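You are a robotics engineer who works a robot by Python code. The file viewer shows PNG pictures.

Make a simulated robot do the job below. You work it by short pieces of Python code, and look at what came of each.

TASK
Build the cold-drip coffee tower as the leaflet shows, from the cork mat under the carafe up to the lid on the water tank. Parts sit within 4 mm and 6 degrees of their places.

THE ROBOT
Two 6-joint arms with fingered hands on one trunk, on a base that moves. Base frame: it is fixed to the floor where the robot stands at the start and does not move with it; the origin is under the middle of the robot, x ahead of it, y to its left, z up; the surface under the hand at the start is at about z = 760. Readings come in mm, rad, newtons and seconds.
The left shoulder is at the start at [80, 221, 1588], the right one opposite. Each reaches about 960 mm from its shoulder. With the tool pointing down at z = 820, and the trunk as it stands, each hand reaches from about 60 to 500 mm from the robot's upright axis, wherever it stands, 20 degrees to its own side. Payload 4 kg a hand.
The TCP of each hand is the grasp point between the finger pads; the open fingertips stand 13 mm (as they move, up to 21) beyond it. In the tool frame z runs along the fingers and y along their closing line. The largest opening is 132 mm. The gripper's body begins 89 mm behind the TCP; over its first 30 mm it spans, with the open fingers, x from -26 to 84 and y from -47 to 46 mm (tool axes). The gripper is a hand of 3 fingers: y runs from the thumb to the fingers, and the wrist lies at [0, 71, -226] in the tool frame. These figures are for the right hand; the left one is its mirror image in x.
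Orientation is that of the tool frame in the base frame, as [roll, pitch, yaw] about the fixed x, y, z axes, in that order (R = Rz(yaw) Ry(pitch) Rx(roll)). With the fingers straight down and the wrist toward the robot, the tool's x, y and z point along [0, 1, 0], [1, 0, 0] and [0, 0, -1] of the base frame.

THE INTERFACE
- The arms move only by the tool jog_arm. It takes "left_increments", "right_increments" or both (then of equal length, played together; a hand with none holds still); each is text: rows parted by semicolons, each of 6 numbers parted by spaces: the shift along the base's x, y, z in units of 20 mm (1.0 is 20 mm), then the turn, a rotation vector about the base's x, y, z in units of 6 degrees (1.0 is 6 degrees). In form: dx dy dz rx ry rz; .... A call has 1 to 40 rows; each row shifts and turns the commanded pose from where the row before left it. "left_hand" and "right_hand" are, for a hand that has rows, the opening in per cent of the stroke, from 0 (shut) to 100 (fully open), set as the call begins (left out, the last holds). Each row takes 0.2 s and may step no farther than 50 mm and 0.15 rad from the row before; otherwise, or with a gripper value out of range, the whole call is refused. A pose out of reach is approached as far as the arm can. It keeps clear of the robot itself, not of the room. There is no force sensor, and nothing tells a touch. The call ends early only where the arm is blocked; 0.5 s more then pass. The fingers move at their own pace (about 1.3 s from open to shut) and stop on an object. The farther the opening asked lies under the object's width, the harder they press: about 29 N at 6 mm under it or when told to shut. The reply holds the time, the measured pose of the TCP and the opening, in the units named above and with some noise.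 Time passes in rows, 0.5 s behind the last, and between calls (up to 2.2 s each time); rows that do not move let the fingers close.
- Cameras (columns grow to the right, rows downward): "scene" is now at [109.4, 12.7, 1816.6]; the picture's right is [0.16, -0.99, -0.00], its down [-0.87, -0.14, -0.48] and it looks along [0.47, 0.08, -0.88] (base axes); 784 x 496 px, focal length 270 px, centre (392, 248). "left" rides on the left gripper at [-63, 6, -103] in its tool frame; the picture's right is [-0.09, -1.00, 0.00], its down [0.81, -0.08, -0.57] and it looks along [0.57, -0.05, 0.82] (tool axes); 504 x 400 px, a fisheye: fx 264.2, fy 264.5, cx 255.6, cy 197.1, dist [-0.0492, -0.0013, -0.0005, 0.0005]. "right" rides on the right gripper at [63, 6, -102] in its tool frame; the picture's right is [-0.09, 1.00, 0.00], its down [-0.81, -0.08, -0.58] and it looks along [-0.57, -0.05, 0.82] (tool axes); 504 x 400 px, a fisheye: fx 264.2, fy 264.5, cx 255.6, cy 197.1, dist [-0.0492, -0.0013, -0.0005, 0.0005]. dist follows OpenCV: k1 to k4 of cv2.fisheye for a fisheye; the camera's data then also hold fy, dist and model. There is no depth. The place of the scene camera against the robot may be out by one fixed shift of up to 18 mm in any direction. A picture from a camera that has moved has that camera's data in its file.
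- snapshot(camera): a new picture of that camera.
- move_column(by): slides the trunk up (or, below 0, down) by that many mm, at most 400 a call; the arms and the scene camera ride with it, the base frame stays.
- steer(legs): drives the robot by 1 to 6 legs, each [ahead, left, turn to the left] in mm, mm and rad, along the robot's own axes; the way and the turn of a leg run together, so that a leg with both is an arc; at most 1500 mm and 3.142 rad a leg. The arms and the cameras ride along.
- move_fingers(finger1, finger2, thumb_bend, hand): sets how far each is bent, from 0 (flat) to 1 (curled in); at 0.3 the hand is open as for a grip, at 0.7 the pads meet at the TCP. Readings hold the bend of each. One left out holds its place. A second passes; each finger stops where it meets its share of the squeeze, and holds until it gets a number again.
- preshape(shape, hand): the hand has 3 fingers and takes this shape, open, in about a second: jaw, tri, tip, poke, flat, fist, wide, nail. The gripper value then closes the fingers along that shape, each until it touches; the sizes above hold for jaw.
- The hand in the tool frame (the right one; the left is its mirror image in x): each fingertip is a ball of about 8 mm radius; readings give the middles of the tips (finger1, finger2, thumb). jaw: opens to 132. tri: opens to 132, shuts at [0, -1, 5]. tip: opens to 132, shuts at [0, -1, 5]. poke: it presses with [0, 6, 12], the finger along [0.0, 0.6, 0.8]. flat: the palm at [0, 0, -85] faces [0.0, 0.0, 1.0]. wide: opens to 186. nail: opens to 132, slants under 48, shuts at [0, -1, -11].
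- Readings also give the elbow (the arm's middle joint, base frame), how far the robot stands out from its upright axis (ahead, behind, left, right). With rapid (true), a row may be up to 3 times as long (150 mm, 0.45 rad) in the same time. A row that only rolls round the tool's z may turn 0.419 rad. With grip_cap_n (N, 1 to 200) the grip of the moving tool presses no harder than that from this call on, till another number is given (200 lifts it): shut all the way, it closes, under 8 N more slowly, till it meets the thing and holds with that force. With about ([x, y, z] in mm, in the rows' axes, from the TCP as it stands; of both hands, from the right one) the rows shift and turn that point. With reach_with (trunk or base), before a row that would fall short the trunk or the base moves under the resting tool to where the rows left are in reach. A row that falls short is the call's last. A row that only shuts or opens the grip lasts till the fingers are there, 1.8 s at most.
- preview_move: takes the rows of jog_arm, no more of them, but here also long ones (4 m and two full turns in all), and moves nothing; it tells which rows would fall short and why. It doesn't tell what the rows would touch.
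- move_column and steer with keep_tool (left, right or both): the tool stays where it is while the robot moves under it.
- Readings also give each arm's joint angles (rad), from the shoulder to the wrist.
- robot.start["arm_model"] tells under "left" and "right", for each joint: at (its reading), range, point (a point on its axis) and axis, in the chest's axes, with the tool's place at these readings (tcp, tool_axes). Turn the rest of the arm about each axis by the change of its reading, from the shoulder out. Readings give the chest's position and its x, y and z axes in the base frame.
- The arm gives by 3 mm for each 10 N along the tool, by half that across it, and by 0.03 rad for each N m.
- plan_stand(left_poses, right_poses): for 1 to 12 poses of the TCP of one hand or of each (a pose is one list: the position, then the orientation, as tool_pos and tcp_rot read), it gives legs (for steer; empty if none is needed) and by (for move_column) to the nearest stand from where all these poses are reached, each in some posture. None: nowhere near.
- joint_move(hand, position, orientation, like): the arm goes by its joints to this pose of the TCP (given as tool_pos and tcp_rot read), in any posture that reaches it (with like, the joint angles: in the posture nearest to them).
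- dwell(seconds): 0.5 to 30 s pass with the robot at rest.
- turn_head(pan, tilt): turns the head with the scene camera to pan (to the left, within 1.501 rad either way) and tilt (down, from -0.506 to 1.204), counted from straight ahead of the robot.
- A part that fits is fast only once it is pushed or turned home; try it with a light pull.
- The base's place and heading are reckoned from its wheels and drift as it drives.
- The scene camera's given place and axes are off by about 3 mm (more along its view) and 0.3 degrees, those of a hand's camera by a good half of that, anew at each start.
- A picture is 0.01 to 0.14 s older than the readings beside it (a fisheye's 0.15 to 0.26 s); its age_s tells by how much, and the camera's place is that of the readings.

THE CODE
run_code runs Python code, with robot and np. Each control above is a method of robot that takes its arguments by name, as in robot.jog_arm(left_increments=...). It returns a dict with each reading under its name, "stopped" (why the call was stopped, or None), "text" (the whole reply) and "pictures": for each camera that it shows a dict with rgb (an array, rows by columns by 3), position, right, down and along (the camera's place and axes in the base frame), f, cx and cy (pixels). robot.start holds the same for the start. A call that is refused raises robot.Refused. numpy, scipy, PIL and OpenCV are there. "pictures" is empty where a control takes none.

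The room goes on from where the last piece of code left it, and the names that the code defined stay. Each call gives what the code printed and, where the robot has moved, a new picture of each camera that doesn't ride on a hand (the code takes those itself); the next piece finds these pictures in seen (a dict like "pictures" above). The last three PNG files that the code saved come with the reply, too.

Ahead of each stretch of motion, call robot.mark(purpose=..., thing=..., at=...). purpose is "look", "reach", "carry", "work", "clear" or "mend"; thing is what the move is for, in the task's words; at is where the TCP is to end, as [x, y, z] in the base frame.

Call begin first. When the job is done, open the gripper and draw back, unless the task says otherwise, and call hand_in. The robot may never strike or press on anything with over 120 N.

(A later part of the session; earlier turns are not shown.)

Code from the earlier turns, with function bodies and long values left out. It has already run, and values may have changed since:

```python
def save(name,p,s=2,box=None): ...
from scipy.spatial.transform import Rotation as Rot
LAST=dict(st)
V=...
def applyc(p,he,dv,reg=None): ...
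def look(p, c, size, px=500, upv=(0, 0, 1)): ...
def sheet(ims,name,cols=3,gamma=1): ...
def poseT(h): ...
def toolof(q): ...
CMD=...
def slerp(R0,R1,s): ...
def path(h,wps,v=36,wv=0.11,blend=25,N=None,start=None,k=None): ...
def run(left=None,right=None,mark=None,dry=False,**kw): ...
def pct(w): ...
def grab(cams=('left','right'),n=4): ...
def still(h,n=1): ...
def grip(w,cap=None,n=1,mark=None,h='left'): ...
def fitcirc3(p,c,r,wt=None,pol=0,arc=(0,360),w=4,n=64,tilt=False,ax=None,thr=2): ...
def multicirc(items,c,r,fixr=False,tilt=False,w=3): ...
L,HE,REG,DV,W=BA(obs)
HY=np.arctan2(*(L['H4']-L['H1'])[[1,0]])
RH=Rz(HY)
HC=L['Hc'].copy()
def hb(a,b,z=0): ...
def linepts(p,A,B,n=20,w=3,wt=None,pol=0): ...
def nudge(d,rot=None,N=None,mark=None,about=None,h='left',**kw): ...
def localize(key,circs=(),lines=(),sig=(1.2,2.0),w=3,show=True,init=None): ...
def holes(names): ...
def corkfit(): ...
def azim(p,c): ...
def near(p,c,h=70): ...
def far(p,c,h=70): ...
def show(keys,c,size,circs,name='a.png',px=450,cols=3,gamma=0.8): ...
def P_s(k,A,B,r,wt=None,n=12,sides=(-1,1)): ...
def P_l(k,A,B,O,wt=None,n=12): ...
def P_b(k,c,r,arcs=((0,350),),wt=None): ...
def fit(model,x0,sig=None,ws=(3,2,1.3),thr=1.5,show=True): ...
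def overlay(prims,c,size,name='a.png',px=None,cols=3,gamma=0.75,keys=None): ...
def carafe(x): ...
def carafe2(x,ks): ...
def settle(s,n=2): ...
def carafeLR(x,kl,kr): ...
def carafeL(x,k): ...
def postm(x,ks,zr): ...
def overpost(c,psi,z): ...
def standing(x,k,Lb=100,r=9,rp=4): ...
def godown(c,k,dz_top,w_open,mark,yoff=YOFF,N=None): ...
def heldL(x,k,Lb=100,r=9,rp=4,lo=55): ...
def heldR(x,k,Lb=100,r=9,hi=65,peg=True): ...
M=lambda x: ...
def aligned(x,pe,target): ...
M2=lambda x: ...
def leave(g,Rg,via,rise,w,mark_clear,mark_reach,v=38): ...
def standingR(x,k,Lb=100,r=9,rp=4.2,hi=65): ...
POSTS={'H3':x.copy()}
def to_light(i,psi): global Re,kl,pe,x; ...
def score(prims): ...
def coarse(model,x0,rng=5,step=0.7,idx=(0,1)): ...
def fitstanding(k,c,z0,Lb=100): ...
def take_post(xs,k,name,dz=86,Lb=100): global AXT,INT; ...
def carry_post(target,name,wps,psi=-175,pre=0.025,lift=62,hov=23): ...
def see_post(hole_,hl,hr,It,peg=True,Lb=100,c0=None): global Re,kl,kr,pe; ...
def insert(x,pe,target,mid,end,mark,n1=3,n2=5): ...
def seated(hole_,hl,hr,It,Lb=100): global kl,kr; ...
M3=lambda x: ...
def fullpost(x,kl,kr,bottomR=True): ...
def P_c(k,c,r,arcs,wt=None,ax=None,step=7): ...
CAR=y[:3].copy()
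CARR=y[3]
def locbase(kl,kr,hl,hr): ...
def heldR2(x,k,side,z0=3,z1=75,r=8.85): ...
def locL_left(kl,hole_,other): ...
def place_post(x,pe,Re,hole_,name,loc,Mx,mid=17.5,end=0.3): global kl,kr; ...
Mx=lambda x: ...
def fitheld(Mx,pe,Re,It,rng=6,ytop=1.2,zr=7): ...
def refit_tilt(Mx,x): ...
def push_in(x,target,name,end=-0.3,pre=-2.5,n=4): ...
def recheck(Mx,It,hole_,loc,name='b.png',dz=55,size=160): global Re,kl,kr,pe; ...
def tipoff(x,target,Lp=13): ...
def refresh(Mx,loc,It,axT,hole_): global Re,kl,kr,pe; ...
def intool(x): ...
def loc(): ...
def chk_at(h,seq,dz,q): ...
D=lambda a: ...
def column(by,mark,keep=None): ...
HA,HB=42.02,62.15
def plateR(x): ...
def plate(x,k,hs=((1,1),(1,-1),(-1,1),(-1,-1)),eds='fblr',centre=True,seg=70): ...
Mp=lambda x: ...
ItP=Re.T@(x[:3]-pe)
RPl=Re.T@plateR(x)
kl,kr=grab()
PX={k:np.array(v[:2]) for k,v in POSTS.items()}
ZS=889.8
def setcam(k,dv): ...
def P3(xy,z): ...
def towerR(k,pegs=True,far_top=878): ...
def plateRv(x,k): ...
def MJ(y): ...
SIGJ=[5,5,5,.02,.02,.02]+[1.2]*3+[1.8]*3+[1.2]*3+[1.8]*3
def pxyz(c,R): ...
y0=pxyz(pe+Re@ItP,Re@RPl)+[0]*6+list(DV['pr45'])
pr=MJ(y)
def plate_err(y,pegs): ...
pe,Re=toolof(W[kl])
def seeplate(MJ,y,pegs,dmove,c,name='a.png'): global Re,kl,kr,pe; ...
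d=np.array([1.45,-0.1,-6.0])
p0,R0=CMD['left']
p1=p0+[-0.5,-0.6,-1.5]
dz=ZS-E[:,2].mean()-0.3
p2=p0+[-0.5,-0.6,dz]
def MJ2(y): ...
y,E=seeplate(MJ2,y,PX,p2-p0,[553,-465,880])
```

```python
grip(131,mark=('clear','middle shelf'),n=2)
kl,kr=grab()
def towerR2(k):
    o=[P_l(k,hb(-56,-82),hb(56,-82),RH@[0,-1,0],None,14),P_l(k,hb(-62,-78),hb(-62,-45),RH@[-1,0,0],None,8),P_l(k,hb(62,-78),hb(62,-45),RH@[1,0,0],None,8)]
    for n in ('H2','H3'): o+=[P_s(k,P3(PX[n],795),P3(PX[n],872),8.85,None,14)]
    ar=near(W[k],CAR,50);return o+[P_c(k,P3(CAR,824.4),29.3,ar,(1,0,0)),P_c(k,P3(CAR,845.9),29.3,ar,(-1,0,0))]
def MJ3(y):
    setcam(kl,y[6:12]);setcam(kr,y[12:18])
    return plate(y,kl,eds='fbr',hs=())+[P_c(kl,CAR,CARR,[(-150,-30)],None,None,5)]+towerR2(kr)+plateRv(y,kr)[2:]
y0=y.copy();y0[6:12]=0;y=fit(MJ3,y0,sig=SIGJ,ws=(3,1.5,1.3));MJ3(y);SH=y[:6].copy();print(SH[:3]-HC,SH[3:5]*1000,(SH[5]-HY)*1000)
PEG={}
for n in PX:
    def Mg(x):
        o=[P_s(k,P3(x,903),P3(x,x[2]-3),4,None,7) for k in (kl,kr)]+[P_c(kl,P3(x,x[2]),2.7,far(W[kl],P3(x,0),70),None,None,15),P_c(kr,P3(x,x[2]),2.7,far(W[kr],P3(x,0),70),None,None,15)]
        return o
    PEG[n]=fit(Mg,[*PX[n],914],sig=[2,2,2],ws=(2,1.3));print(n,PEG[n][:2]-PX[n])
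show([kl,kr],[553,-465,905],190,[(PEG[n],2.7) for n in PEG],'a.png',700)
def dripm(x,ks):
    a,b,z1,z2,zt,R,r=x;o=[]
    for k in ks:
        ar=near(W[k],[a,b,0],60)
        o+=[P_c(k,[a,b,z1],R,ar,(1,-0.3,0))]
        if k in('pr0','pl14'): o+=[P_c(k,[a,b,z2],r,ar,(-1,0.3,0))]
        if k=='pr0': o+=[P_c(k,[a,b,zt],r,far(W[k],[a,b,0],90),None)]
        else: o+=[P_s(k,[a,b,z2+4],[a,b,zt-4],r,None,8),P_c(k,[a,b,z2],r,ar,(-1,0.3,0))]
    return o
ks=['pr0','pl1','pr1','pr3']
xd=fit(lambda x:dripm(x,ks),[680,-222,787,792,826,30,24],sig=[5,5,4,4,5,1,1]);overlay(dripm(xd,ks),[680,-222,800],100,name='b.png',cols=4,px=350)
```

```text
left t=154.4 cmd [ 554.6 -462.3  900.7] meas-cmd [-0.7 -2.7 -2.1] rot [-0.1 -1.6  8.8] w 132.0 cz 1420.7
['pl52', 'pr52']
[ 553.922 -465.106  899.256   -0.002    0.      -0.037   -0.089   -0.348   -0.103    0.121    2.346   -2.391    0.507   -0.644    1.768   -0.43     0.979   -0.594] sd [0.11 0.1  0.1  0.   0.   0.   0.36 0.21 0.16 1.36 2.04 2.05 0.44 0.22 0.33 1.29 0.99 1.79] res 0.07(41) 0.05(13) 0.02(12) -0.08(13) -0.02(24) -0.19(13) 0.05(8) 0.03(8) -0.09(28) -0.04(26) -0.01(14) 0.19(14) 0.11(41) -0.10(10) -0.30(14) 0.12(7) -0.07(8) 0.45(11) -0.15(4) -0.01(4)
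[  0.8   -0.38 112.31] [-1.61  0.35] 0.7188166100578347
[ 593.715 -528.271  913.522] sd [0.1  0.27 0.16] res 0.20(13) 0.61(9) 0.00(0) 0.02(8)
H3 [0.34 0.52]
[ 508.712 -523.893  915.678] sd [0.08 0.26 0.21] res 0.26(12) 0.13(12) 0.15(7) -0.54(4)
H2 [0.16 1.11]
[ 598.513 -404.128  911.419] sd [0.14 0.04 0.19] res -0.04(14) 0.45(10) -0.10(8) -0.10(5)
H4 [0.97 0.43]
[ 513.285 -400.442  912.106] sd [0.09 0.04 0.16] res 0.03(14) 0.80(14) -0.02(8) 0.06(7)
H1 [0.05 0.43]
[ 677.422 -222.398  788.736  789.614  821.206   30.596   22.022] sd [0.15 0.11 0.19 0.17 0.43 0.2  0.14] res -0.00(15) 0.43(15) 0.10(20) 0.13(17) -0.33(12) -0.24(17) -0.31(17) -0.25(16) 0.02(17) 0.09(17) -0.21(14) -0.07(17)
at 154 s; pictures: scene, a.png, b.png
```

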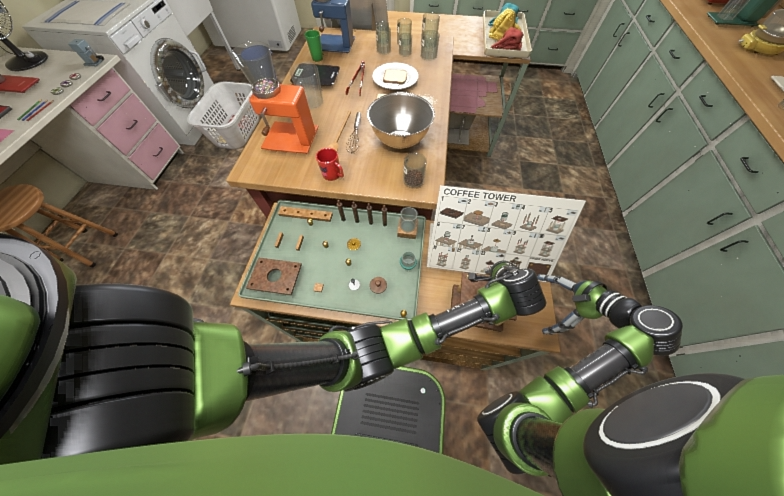

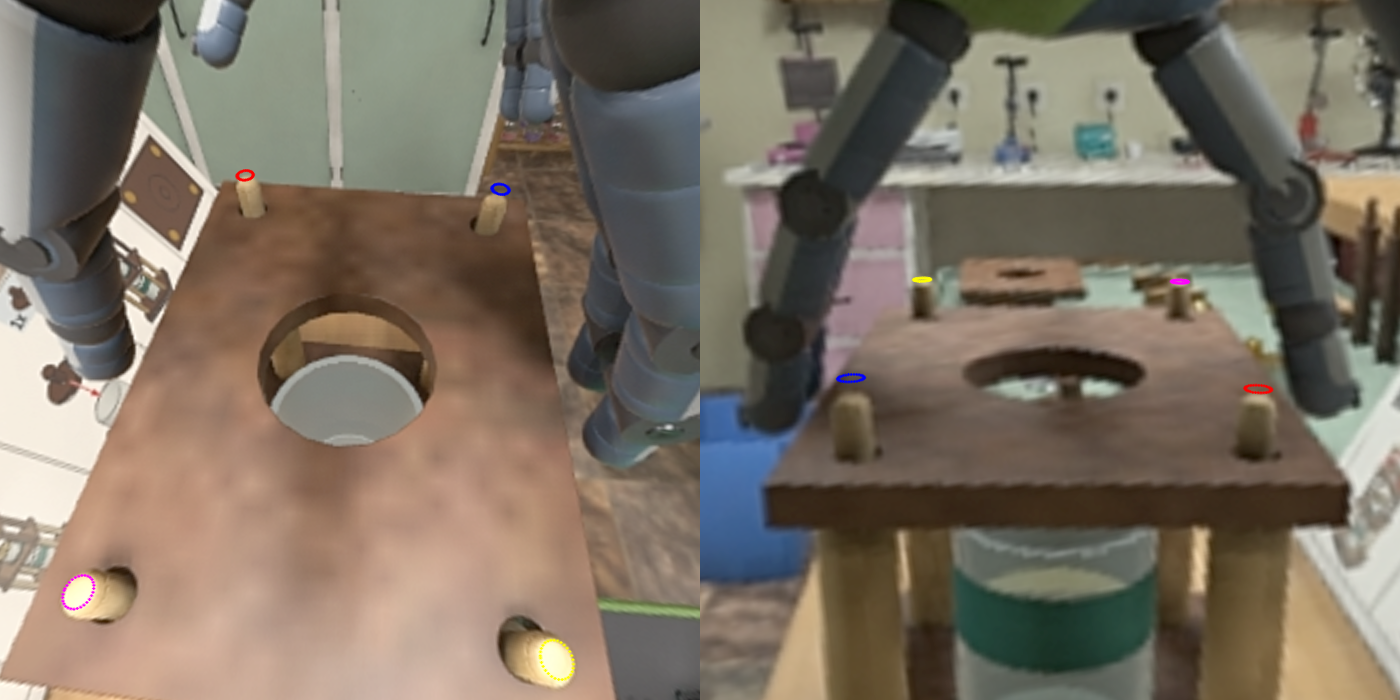

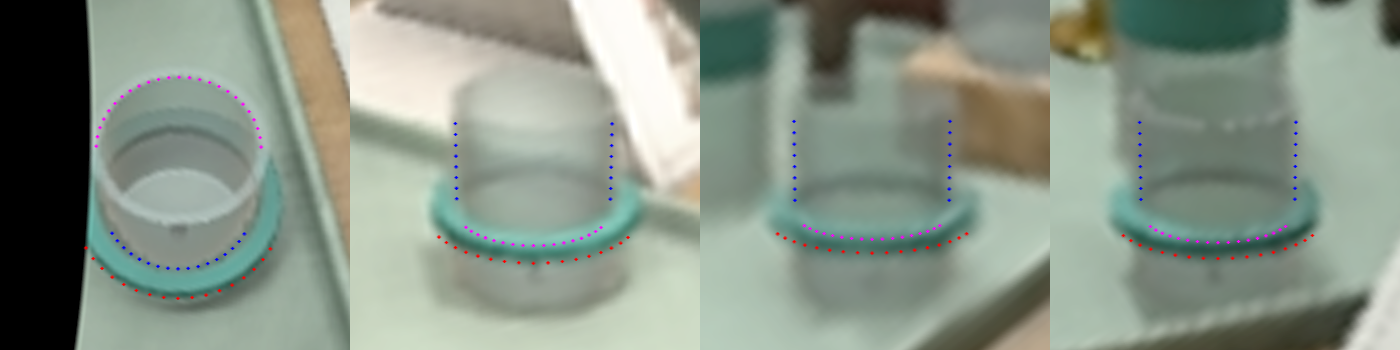

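```python
ERR=np.array([-1.3,-1.5,-1.5])
p0,R0=CMD['left'];Rg=D(-152);g=np.array([677.4,-222.4,851])-ERR
s=path('left',[(p0+[0,0,48],R0),([615,-320,945],slerp(R0,Rg,0.6)),(g+[0,0,22],Rg),(g,Rg)],blend=14,v=36);print(np.round([p for p,R in s]))
run(s[:0]+settle(s),mark=('reach','dripper'))
kl,=grab(('left',));save('l.png',V[kl],2.5)
```

```text
[[ 555. -462.  908.]
 [ 555. -462.  925.]
 [ 557. -456.  947.]
 [ 569. -428.  948.]
 [ 581. -399.  947.]
 [ 594. -369.  946.]
 [ 607. -340.  946.]
 [ 620. -312.  939.]
 [ 635. -289.  923.]
 [ 650. -266.  907.]
 [ 664. -243.  890.]
 [ 676. -225.  875.]
 [ 679. -221.  859.]
 [ 679. -221.  852.]]
left t=157.8 cmd [ 678.7 -220.9  852.5] meas-cmd [-2.3 -2.8 -2.3] rot [-0.3  2.8  5.5] w 132.0 cz 1420.8
['pl53']
at 158 s; pictures: scene, l.png
```

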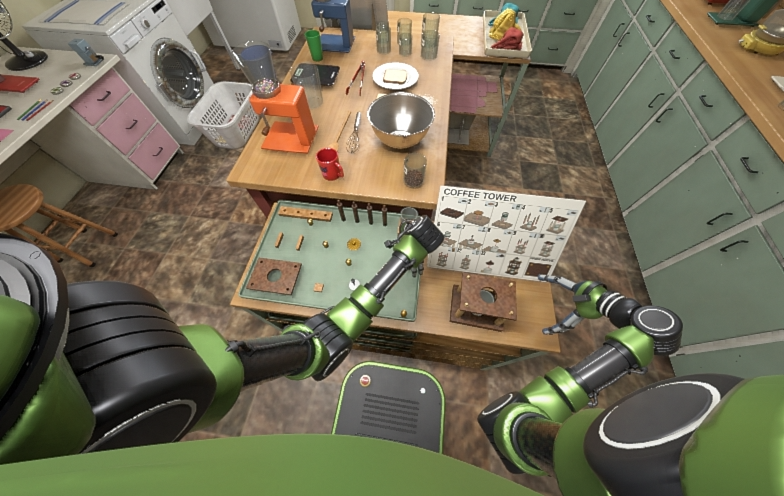

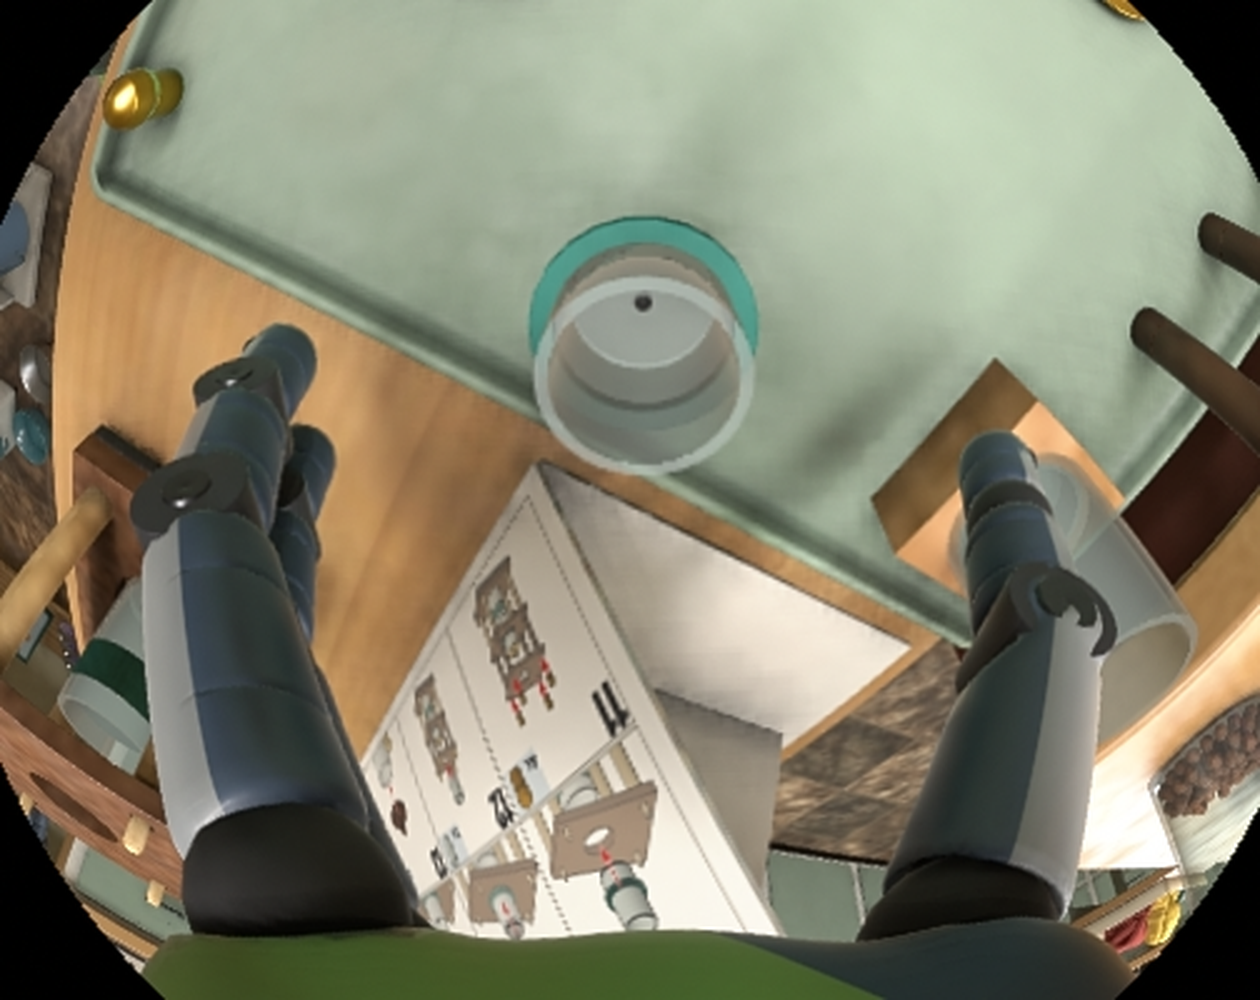

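```python
def dripfull(x):
    a,b,zf,zt,R,r,ri,tf=x[:8];setcam(kl,x[8:14]);c=np.array([a,b,0]);A=azim(W[kl],c);o=[]
    o+=[P_c(kl,[a,b,zt],r,[(A+95,A+265)],None),P_c(kl,[a,b,zt],ri,[(0,355)],(-1,-1,-1)),P_c(kl,[a,b,zt],r,[(A-45,A+45)],(-1,-1,-1)),P_c(kl,[a,b,zf],R,[(A+62,A+100),(A-100,A-62)],(1,-0.3,0)),P_c(kl,[a,b,zf-tf],R,[(A-45,A+45)],(1,0,0))]
    A0=azim(W['pr0'],c);o+=[P_c('pr0',[a,b,zt],r,[(A0+90,A0+270)],(-1,-1,-1)),P_c('pr0',[a,b,zt],ri,[(A0-60,A0+60)],(1,1,1)),P_c('pr0',[a,b,zf-tf],R,[(A0-50,A0+50)],(1,0,0))]
    for k in ('pl1','pr3','pr46'):
        A=azim(W[k],c) if k in W else 0
        if k!='pr46': o+=[P_c(k,[a,b,zf-tf],R,[(A-60,A+60)],(1,0,0))]
    return o
def drip0(x): 
    return [P_c(kl,[x[0],x[1],824],24,[(0,355)],None),P_c(kl,[x[0],x[1],824],21.5,[(0,355)],None),P_c(kl,[x[0],x[1],790],30,near(W[kl],[x[0],x[1],0],70),(1,0,0))]
c=coarse(drip0,[677.4,-222.4],rng=4,step=0.8)
xd=fit(dripfull,[*c,792,824,30,24,21.5,3.5]+[0]*6,sig=[3,3,3,4,1,1,1,1]+[1.2]*3+[1.8]*3,ws=(2,1.5,1.3));pr=dripfull(xd);overlay(pr,[680,-222,800],100,cols=2,px=600)
pe,Re=toolof(W[kl]);print(Re.T@([xd[0],xd[1],xd[3]]-pe),pe-CMD['left'][0])
```

```text
[ 676.472 -222.503  794.362  825.574   29.518   23.546   21.602    5.866    0.973   -3.178   -1.039    7.091    3.479   -0.004] sd [0.21 0.13 1.07 0.41 0.19 0.1  0.09 1.14 0.45 0.6  0.46 3.91 2.88 1.8 ] res 0.00(24) -0.07(19) 0.00(12) -0.04(10) 0.13(12) 0.07(20) 0.35(17) -0.30(13) -0.02(17) 0.00(17)
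[-2.08  0.3  23.8 ] [-0.88 -3.46 -3.14]
at 158 s; pictures: a.png
```

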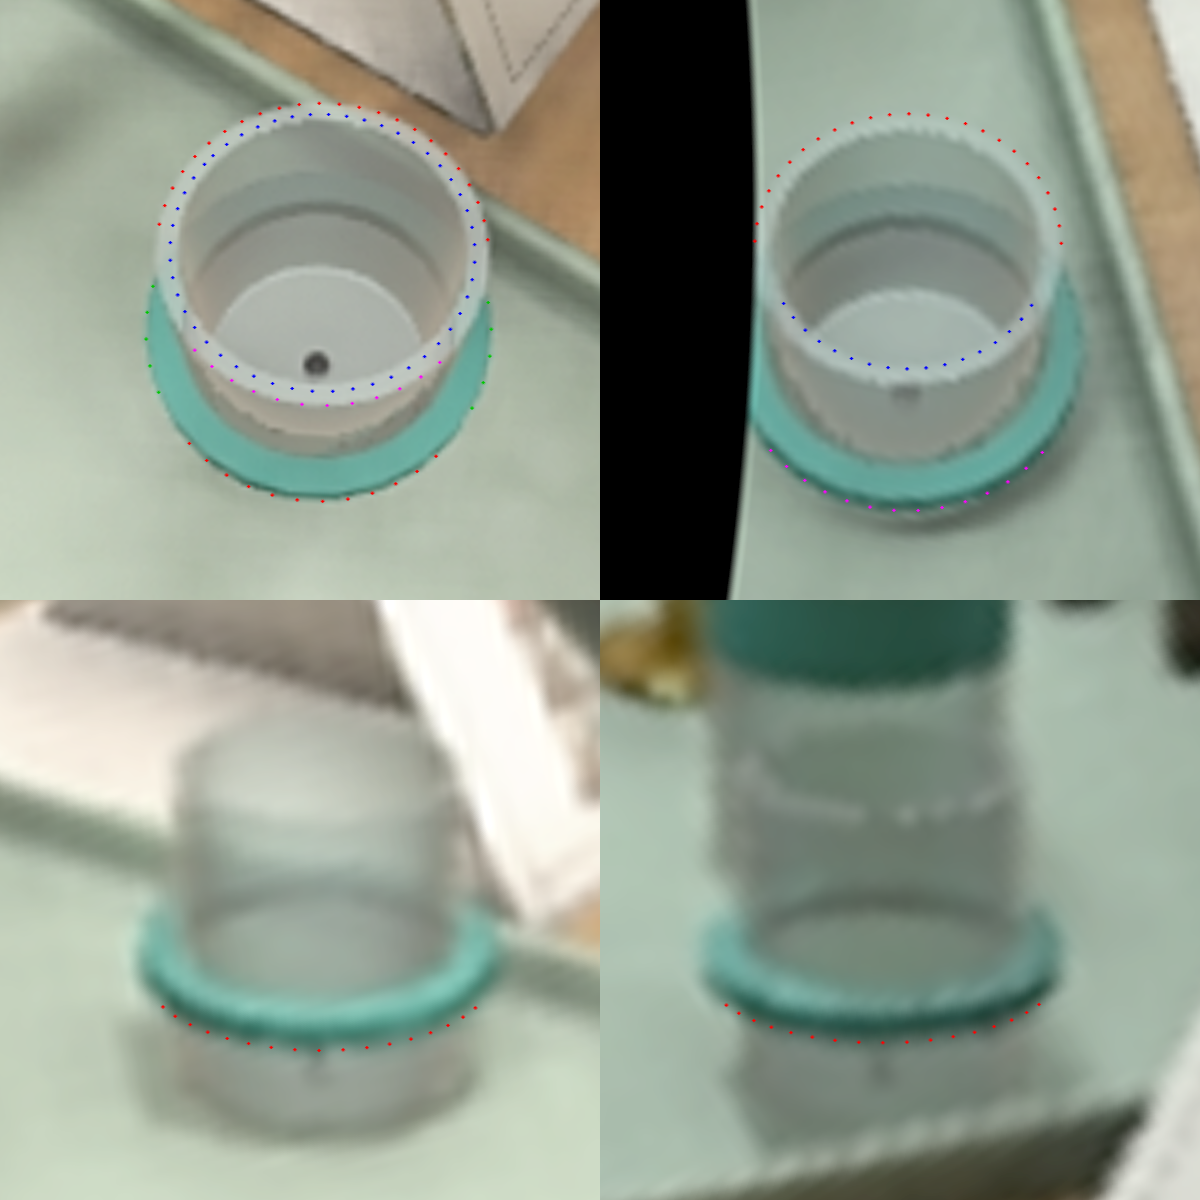

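```python
godown([xd[0],xd[1],xd[3]],kl,-6,66,('reach','dripper'),yoff=0.3,N=4)
p,R=poseT('left');assert Rot.from_matrix(R@CMD['left'][1].T).magnitude()<0.016
grip(35,cap=9,n=2);print(LAST['left_fingertips'])
kl,=grab(('left',));pe,Re=toolof(W[kl])
def dripL(x,k):  # x: rim centre, tilts
    c=np.array(x[:3]);ax=np.array([x[3],x[4],1]);ax/=np.linalg.norm(ax);A=azim(W[k],c)
    return [P_c(k,c,23.8,[(A+115,A+245)],None,ax),P_c(k,c,20.8,[(0,355)],(-1,-1,-1),ax),P_c(k,c,23.8,[(A-55,A+55)],(-1,-1,-1),ax),P_c(k,c-35.5*ax,29.6,[(A-50,A+50)],(1,0,0),ax)]
Md=lambda x:dripL(x,kl)
x=fit(Md,coarse(Md,[*(pe+Re@[0,0.3,-6]),0,0],rng=[2,2,3],step=1,idx=(0,1,2)),sig=[3,3,3,.03,.03]);overlay(Md(x),x[:3]-[0,0,15],110,px=800);It,axT=intool(x);print(It,axT*1000)
```

```text
left t=159.2 cmd [ 677.6 -218.9  822.7] meas-cmd [-2.5 -2.2 -2. ] rot [-2.2  4.   7.5] w 64.8 cz 1420.8
left t=160.4 cmd [ 677.6 -218.9  822.7] meas-cmd [-2.6 -2.3 -2.1] rot [-2.2  4.   7.5] w 41.1 cz 1420.8
[[-12.3, 28.3, 4.7], [12.3, 29.8, 4.8], [0.3, -28.1, 2.8]]
['pl54']
[ 673.954 -222.973  827.406    0.006    0.002] sd [0.11 0.09 0.13 0.   0.  ] res -0.01(17) -1.05(10) 0.05(13) 0.06(14)
[ 1.18  0.83 -5.72] [   -2.07    -4.18 -1000.01]
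at 160 s; pictures: scene, a.png
```

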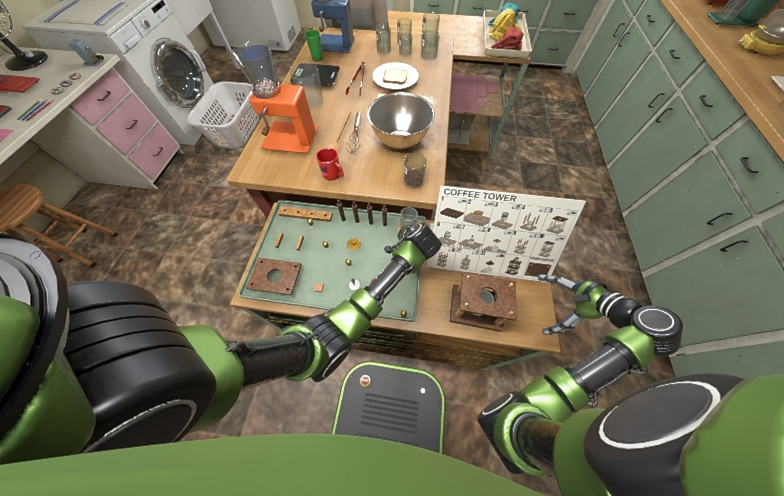

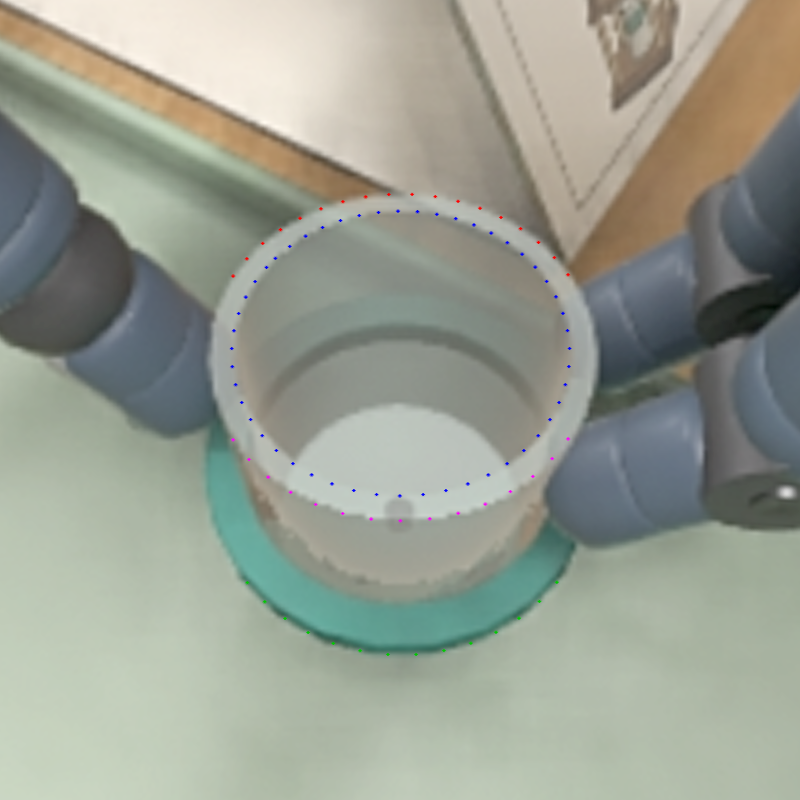

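```python
def dripL(x,k):
    c=np.array(x[:3]);ax=np.array([x[3],x[4],1]);ax/=np.linalg.norm(ax);A=azim(W[k],c)
    return [P_c(k,c,23.8,[(A+115,A+245)],None,ax),P_c(k,c,20.9,[(A-60,A+60),(A+120,A+240)],None,ax),P_c(k,c,23.8,[(A-55,A+55)],None,ax),P_c(k,c-35.5*ax,29.6,[(A-50,A+50)],(1,0,0),ax)]
ERRT=np.array([-1.5,-2.2,-2.2]);p0,R0=CMD['left'];RP=D(-178);e=SH[:3]+[0,0,9+57]-RP@It-ERRT
s=path('left',[(p0+[0,0,90],R0),([600,-340,990],slerp(R0,RP,0.7)),(e+[0,0,28],RP),(e,RP)],blend=16,v=36);print(np.round([p for p,R in s]))
run(settle(s),mark=('carry','dripper'))
kl,kr=grab();save('l.png',V[kl],2);sheet([look(W[kr],[553,-465,915],170,900)[0]],'r.png',1,0.8)
```

```text
[[ 678. -219.  830.]
 [ 678. -219.  848.]
 [ 678. -219.  878.]
 [ 676. -221.  909.]
 [ 663. -242.  928.]
 [ 647. -267.  944.]
 [ 631. -292.  959.]
 [ 615. -317.  975.]
 [ 600. -343.  988.]
 [ 588. -373.  990.]
 [ 577. -405.  990.]
 [ 565. -436.  990.]
 [ 557. -459.  984.]
 [ 556. -462.  969.]
 [ 556. -462.  962.]]
left t=164.1 cmd [ 556.2 -461.7  961.7] meas-cmd [-2.3 -2.6 -2.8] rot [ 0.  -0.6  5.3] w 40.9 cz 1420.2
['pl55', 'pr55']
at 164 s; pictures: scene, l.png, r.png
```

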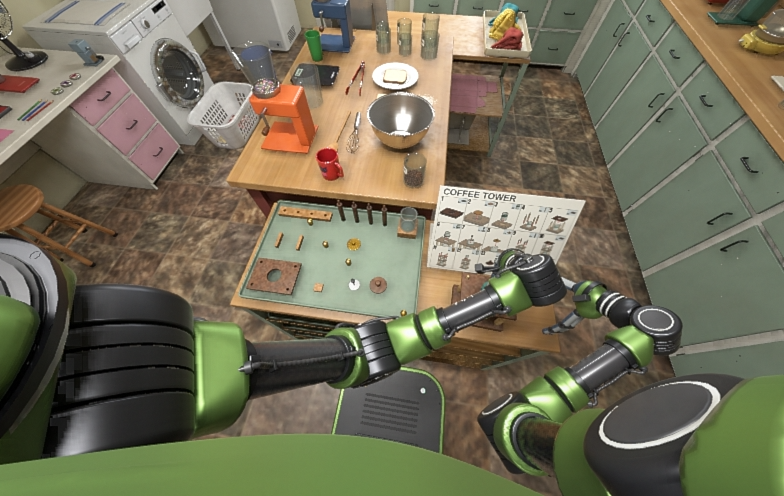

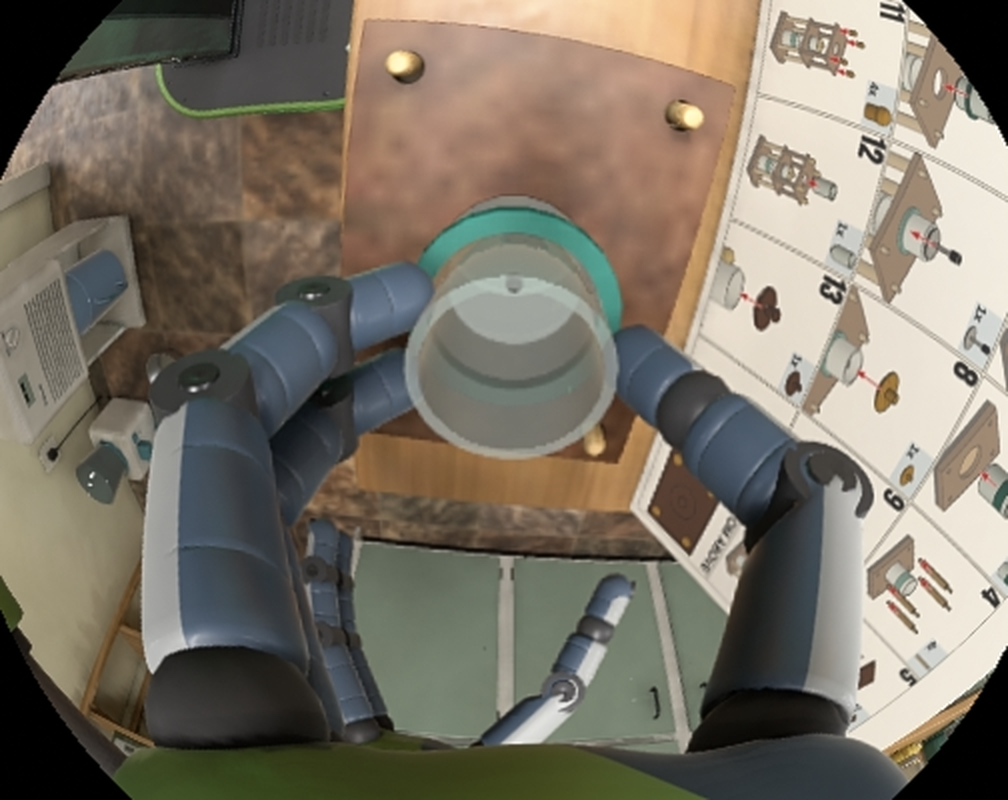

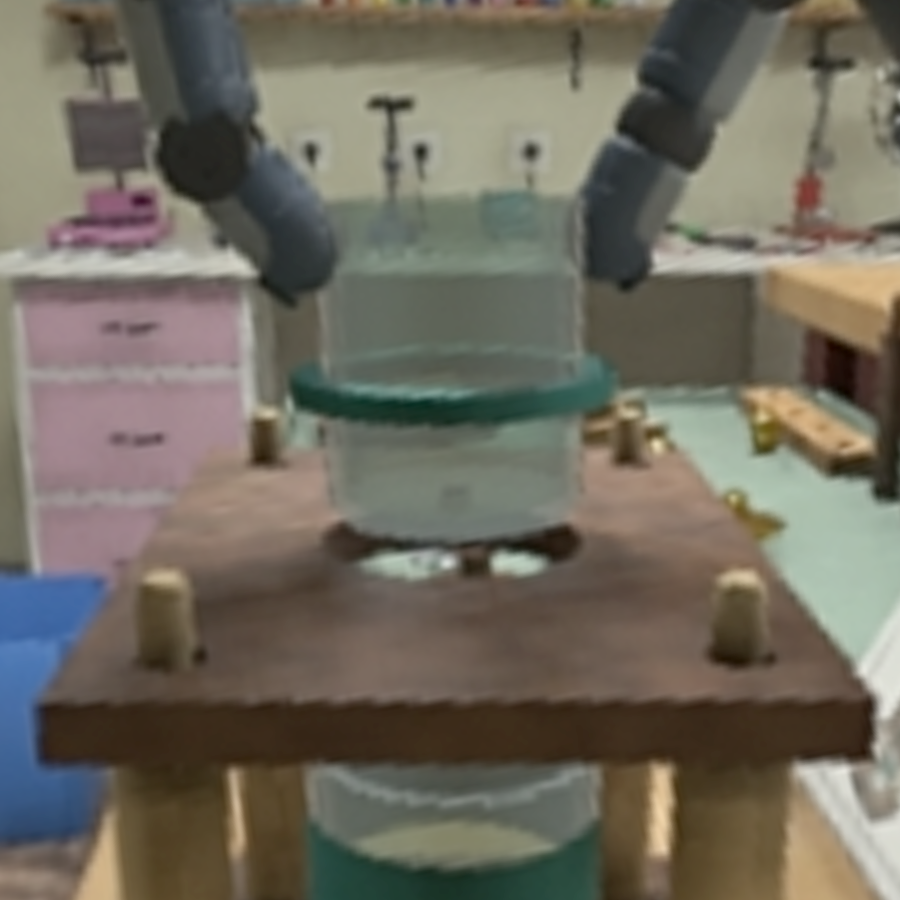

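```python
def sp(a,b,z=0,S=None):
    S=SH if S is None else S;return np.array(S[:3])+plateR(S)@np.array([a,b,z],float)
def edgeP(k,e,lo,hi,n=12,S=None,z=0):
    S=SH if S is None else S;R=plateR(S)
    A,B,O={'f':((-58,lo),(-58,hi),(-1,0,0)),'b':((58,lo),(58,hi),(1,0,0)),'l':((lo,78),(hi,78),(0,1,0)),'r':((lo,-78),(hi,-78),(0,-1,0))}[e]
    return P_l(k,sp(*A,z,S),sp(*B,z,S),R@np.array(O,float),None,n)
def shelfR(k,S=None):
    S=SH if S is None else S;R=plateR(S)
    return [edgeP(k,'r',-54,54,14,S),edgeP(k,'f',-74,-10,10,S),edgeP(k,'b',-74,-10,10,S)]+[P_l(k,sp(sa*58,-78,-2,S),sp(sa*58,-78,-8,S),R@[sa,0,0],None,4) for sa in (-1,1)]
def dripR(x,k,foot=True):
    c=np.array(x[:3]);ax=np.array([x[3],x[4],1]);ax/=np.linalg.norm(ax);A=azim(W[k],c)
    return [P_c(k,c-x[5]*ax,29.8,[(A-70,A+70)],(1,0,0),ax),P_s(k,c-(x[5]-1)*ax,c-(x[5]-3)*ax,29.8,(1,0,0),3)]+([P_s(k,c-40*ax,c-53*ax,23.8,None,8),P_c(k,c-x[6]*ax,23.8,[(A-60,A+60)],None,ax)] if foot else [])
def MD(y):
    setcam(kl,y[7:13]);setcam(kr,y[13:19])
    return dripL(y,kl)+[edgeP(kl,'l',-52,52),edgeP(kl,'f',15,74),edgeP(kl,'b',0,74),P_c(kl,SH[:3],25,[(65,115)],None,None,6)]+dripR(y,kr)+shelfR(kr)+towerR2(kr)
SIGC=[1.2]*3+[1.8]*3
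pe,Re=toolof(W[kl]);dvR=np.array([0.5,-0.6,1.8,-0.6,0.8,-0.4])
y=fit(MD,[*(pe+Re@It),0,0,36,57]+[0]*6+list(dvR),sig=[3,3,3,.03,.03,1.5,2]+SIGC*2,ws=(4,2.5,1.5,1.3));overlay(MD(y),[553,-465,925],170)
foot=lambda y:np.array(y[:3])-y[6]*np.array([y[3],y[4],1]);print('foot',foot(y)-SH[:3],'tilt',y[3:5]*1000);pe,Re=toolof(W[kl]);print(pe-CMD['left'][0],Re.T@(y[:3]-pe))
```

```text
[ 553.528 -465.352  963.99    -0.016    0.011   36.565   58.107    0.557   -0.599   -0.102   -0.186   -0.553   -2.166    0.734    0.103    2.37    -3.252    1.627   -0.728] sd [0.14 0.14 0.19 0.   0.   0.24 0.24 0.28 0.29 0.15 1.7  1.54 1.58 0.33 0.23 0.27 1.31 0.78 1.36] res -0.04(18) 0.10(31) -0.07(15) -0.01(14) -0.16(12) -0.01(11) 0.13(11) 0.30(8) -0.06(18) 0.09(6) -0.70(13) 0.02(15) -0.16(14) -0.08(10) 0.05(10) -0.00(4) 0.08(4) -0.21(11) -0.14(8) 0.01(8) -0.05(28) 0.00(27) -0.01(14) 0.19(14)
foot [ 0.56 -0.89  6.63] tilt [-16.37  11.03]
[-1.68 -2.29 -3.38] [ 1.32  1.05 -5.63]
at 164 s; pictures: a.png
```

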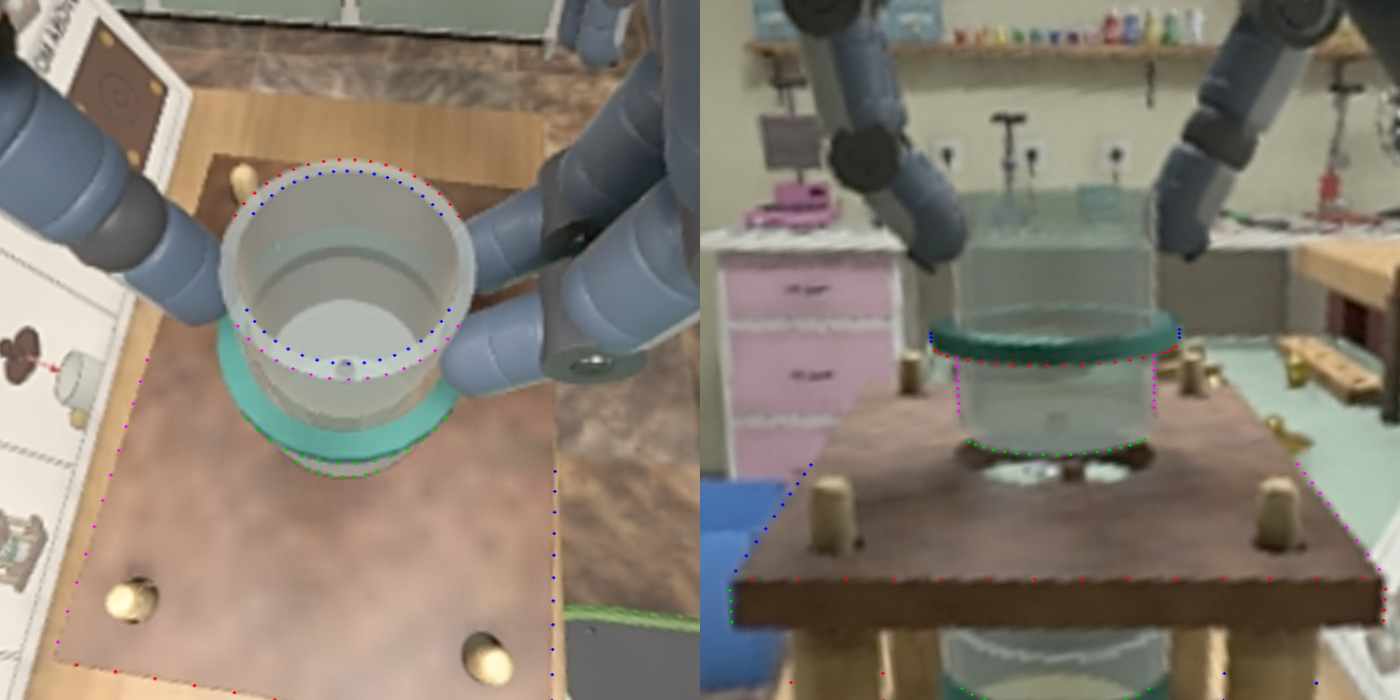

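```python
def stepto(d,name,N=2,n=2):
    p0,R0=CMD['left'];return run(settle(path('left',[(p0+np.array(d,float),R0)],N=N),n),mark=('carry',name))
def refit(M,y,d,sig,ic,**kw):
    global kl,kr,pe,Re
    kl,kr=grab();y0=np.array(y,float);y0[:3]+=d;y0[ic:ic+6]=0;y0[ic+6:ic+12]=dvR
    y=fit(M,y0,sig=sig,ws=kw.get('ws',(3.5,2,1.3)),show=kw.get('show',False));M(y);pe,Re=toolof(W[kl]);print('tool',pe-CMD['left'][0],'in tool',Re.T@(y[:3]-pe));return y
d=np.array([-0.45,0.7,-4.4]);stepto(d,'dripper')
SD=[3,3,3,.03,.03,.3,.3]+SIGC*2
y=refit(MD,y,d,SD,7);f=foot(y)-SH[:3];print('foot',f,'tilt',y[3:5]*1000);overlay(MD(y),[553,-465,920],140,px=500)
if np.hypot(f[0],f[1])<0.9:
    d=np.array([-0.5*f[0],-0.5*f[1],SH[2]-(y[2]-y[5])-0.2]);stepto(d,'dripper',N=7)
    def MD2(y):
        setcam(kl,y[7:13]);setcam(kr,y[13:19])
        return dripL(y,kl)+[edgeP(kl,'l',-52,52),edgeP(kl,'f',25,74),edgeP(kl,'b',15,74)]+dripR(y,kr,False)+shelfR(kr)+towerR2(kr)
    y=refit(MD2,y,d,SD,7);print('flange',y[:3]-y[5]*np.array([y[3],y[4],1])-SH[:3],'tilt',y[3:5]*1000);overlay(MD2(y),[553,-465,915],140,px=600,name='b.png')
```

```text
left t=165.0 cmd [ 555.8 -461.   957.3] meas-cmd [-1.7 -2.6 -2.6] rot [ 0.  -0.6  6.3] w 40.0 cz 1420.2
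['pl56', 'pr56']
tool [-1.28 -2.58 -4.86] in tool [ 1.42  0.35 -5.26]
foot [-0.1  -0.27  0.18] tilt [6.13 6.19]
left t=167.1 cmd [ 555.8 -460.9  934.3] meas-cmd [-2.2 -2.8 -3.6] rot [ 0.1 -2.6  5.3] w 40.1 cz 1420.2
['pl57', 'pr57']
tool [-1.98 -3.   -3.51] in tool [ 1.48  0.21 -5.42]
flange [-0.37 -0.09  0.34] tilt [ 3.74 -4.69]
at 167 s; pictures: scene, a.png, b.png
```

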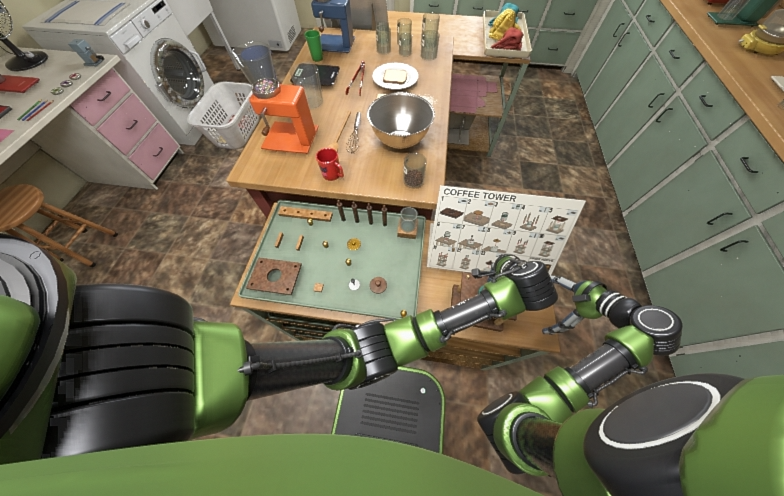

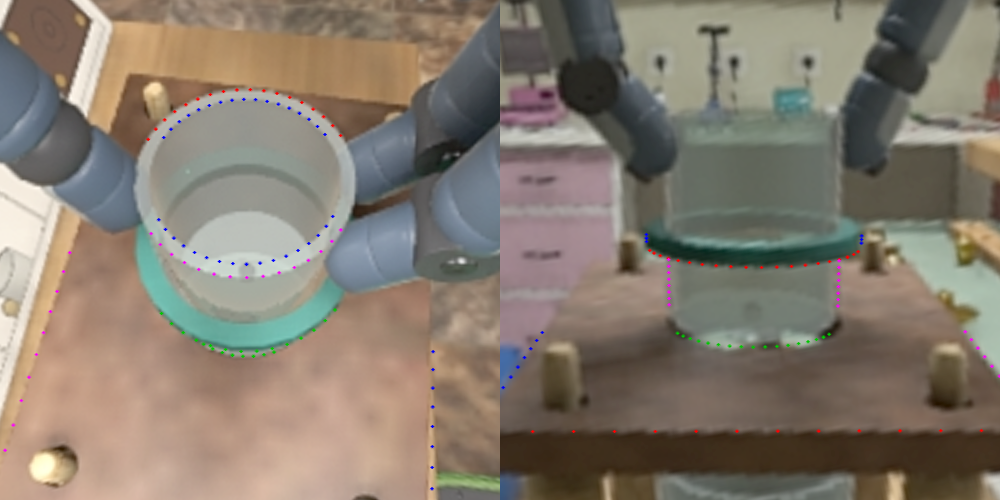

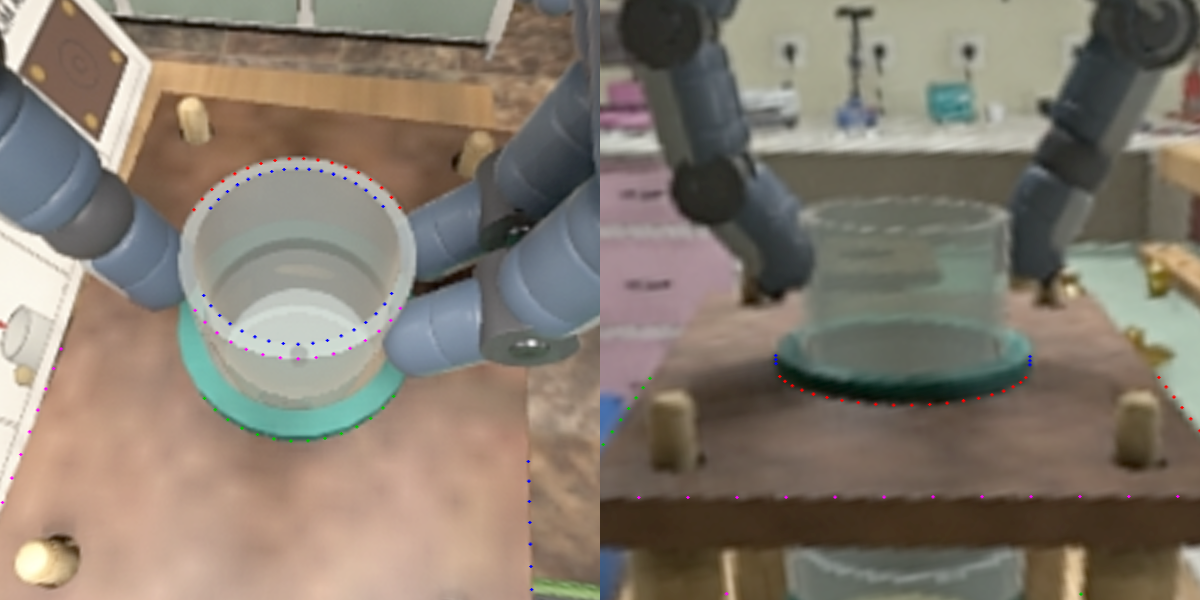

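```python
grip(60,mark=('clear','dripper'),n=2)
y=refit(MD2,y,np.zeros(3),SD,7);print('flange',y[:3]-y[5]*np.array([y[3],y[4],1])-SH[:3],'tilt',y[3:5]*1000);DR=y[:3].copy();print(DR)
fl=fit(lambda x:[P_c(kl,x[:3],20.9,far(W[kl],x[:3],60),None)],[DR[0],DR[1],882],sig=[.1,.1,5],ws=(5,3,1.5));overlay(MD2(y)+[P_c(kl,fl,20.9,far(W[kl],fl,60))],[553,-465,915],140,px=500,name='c.png')
for k in ('pl5','pl11','pl13','pl14','pl20','pl53'):
    if k not in W: W[k]=applyc(V[k],HE['left'],np.zeros(6))
F=L['filt'][:2];Gd=L['gold'][:2]
show(['pl0','pl1','pl3','pr1','pr19','pl20'],[*F,795],75,[(P3(F,z),r) for z,r in ((770,19.7),(805,6),(819,6))],'a.png')
show(['pl4','pl5','pl3','pl11','pl14','pr1'],[*Gd,778],65,[(P3(Gd,z),r) for z,r in ((773,25.7),(773,5.5),(788,5.5))],'b.png')
```

```text
left t=168.5 cmd [ 555.8 -460.9  934.3] meas-cmd [-2.2 -2.7 -4. ] rot [ 0.  -0.6  5.3] w 60.4 cz 1420.2
['pl58', 'pr58']
tool [-1.95 -2.88 -3.89] in tool [ 1.57  0.15 -6.01]
flange [-0.3  -0.02  0.33] tilt [ 4.28 -5.77]
[ 553.77 -465.34  936.45]
[ 553.621 -465.354  882.241] sd [0.1  0.1  0.21] res -0.04(17)
at 169 s; pictures: scene, c.png, a.png, b.png
```

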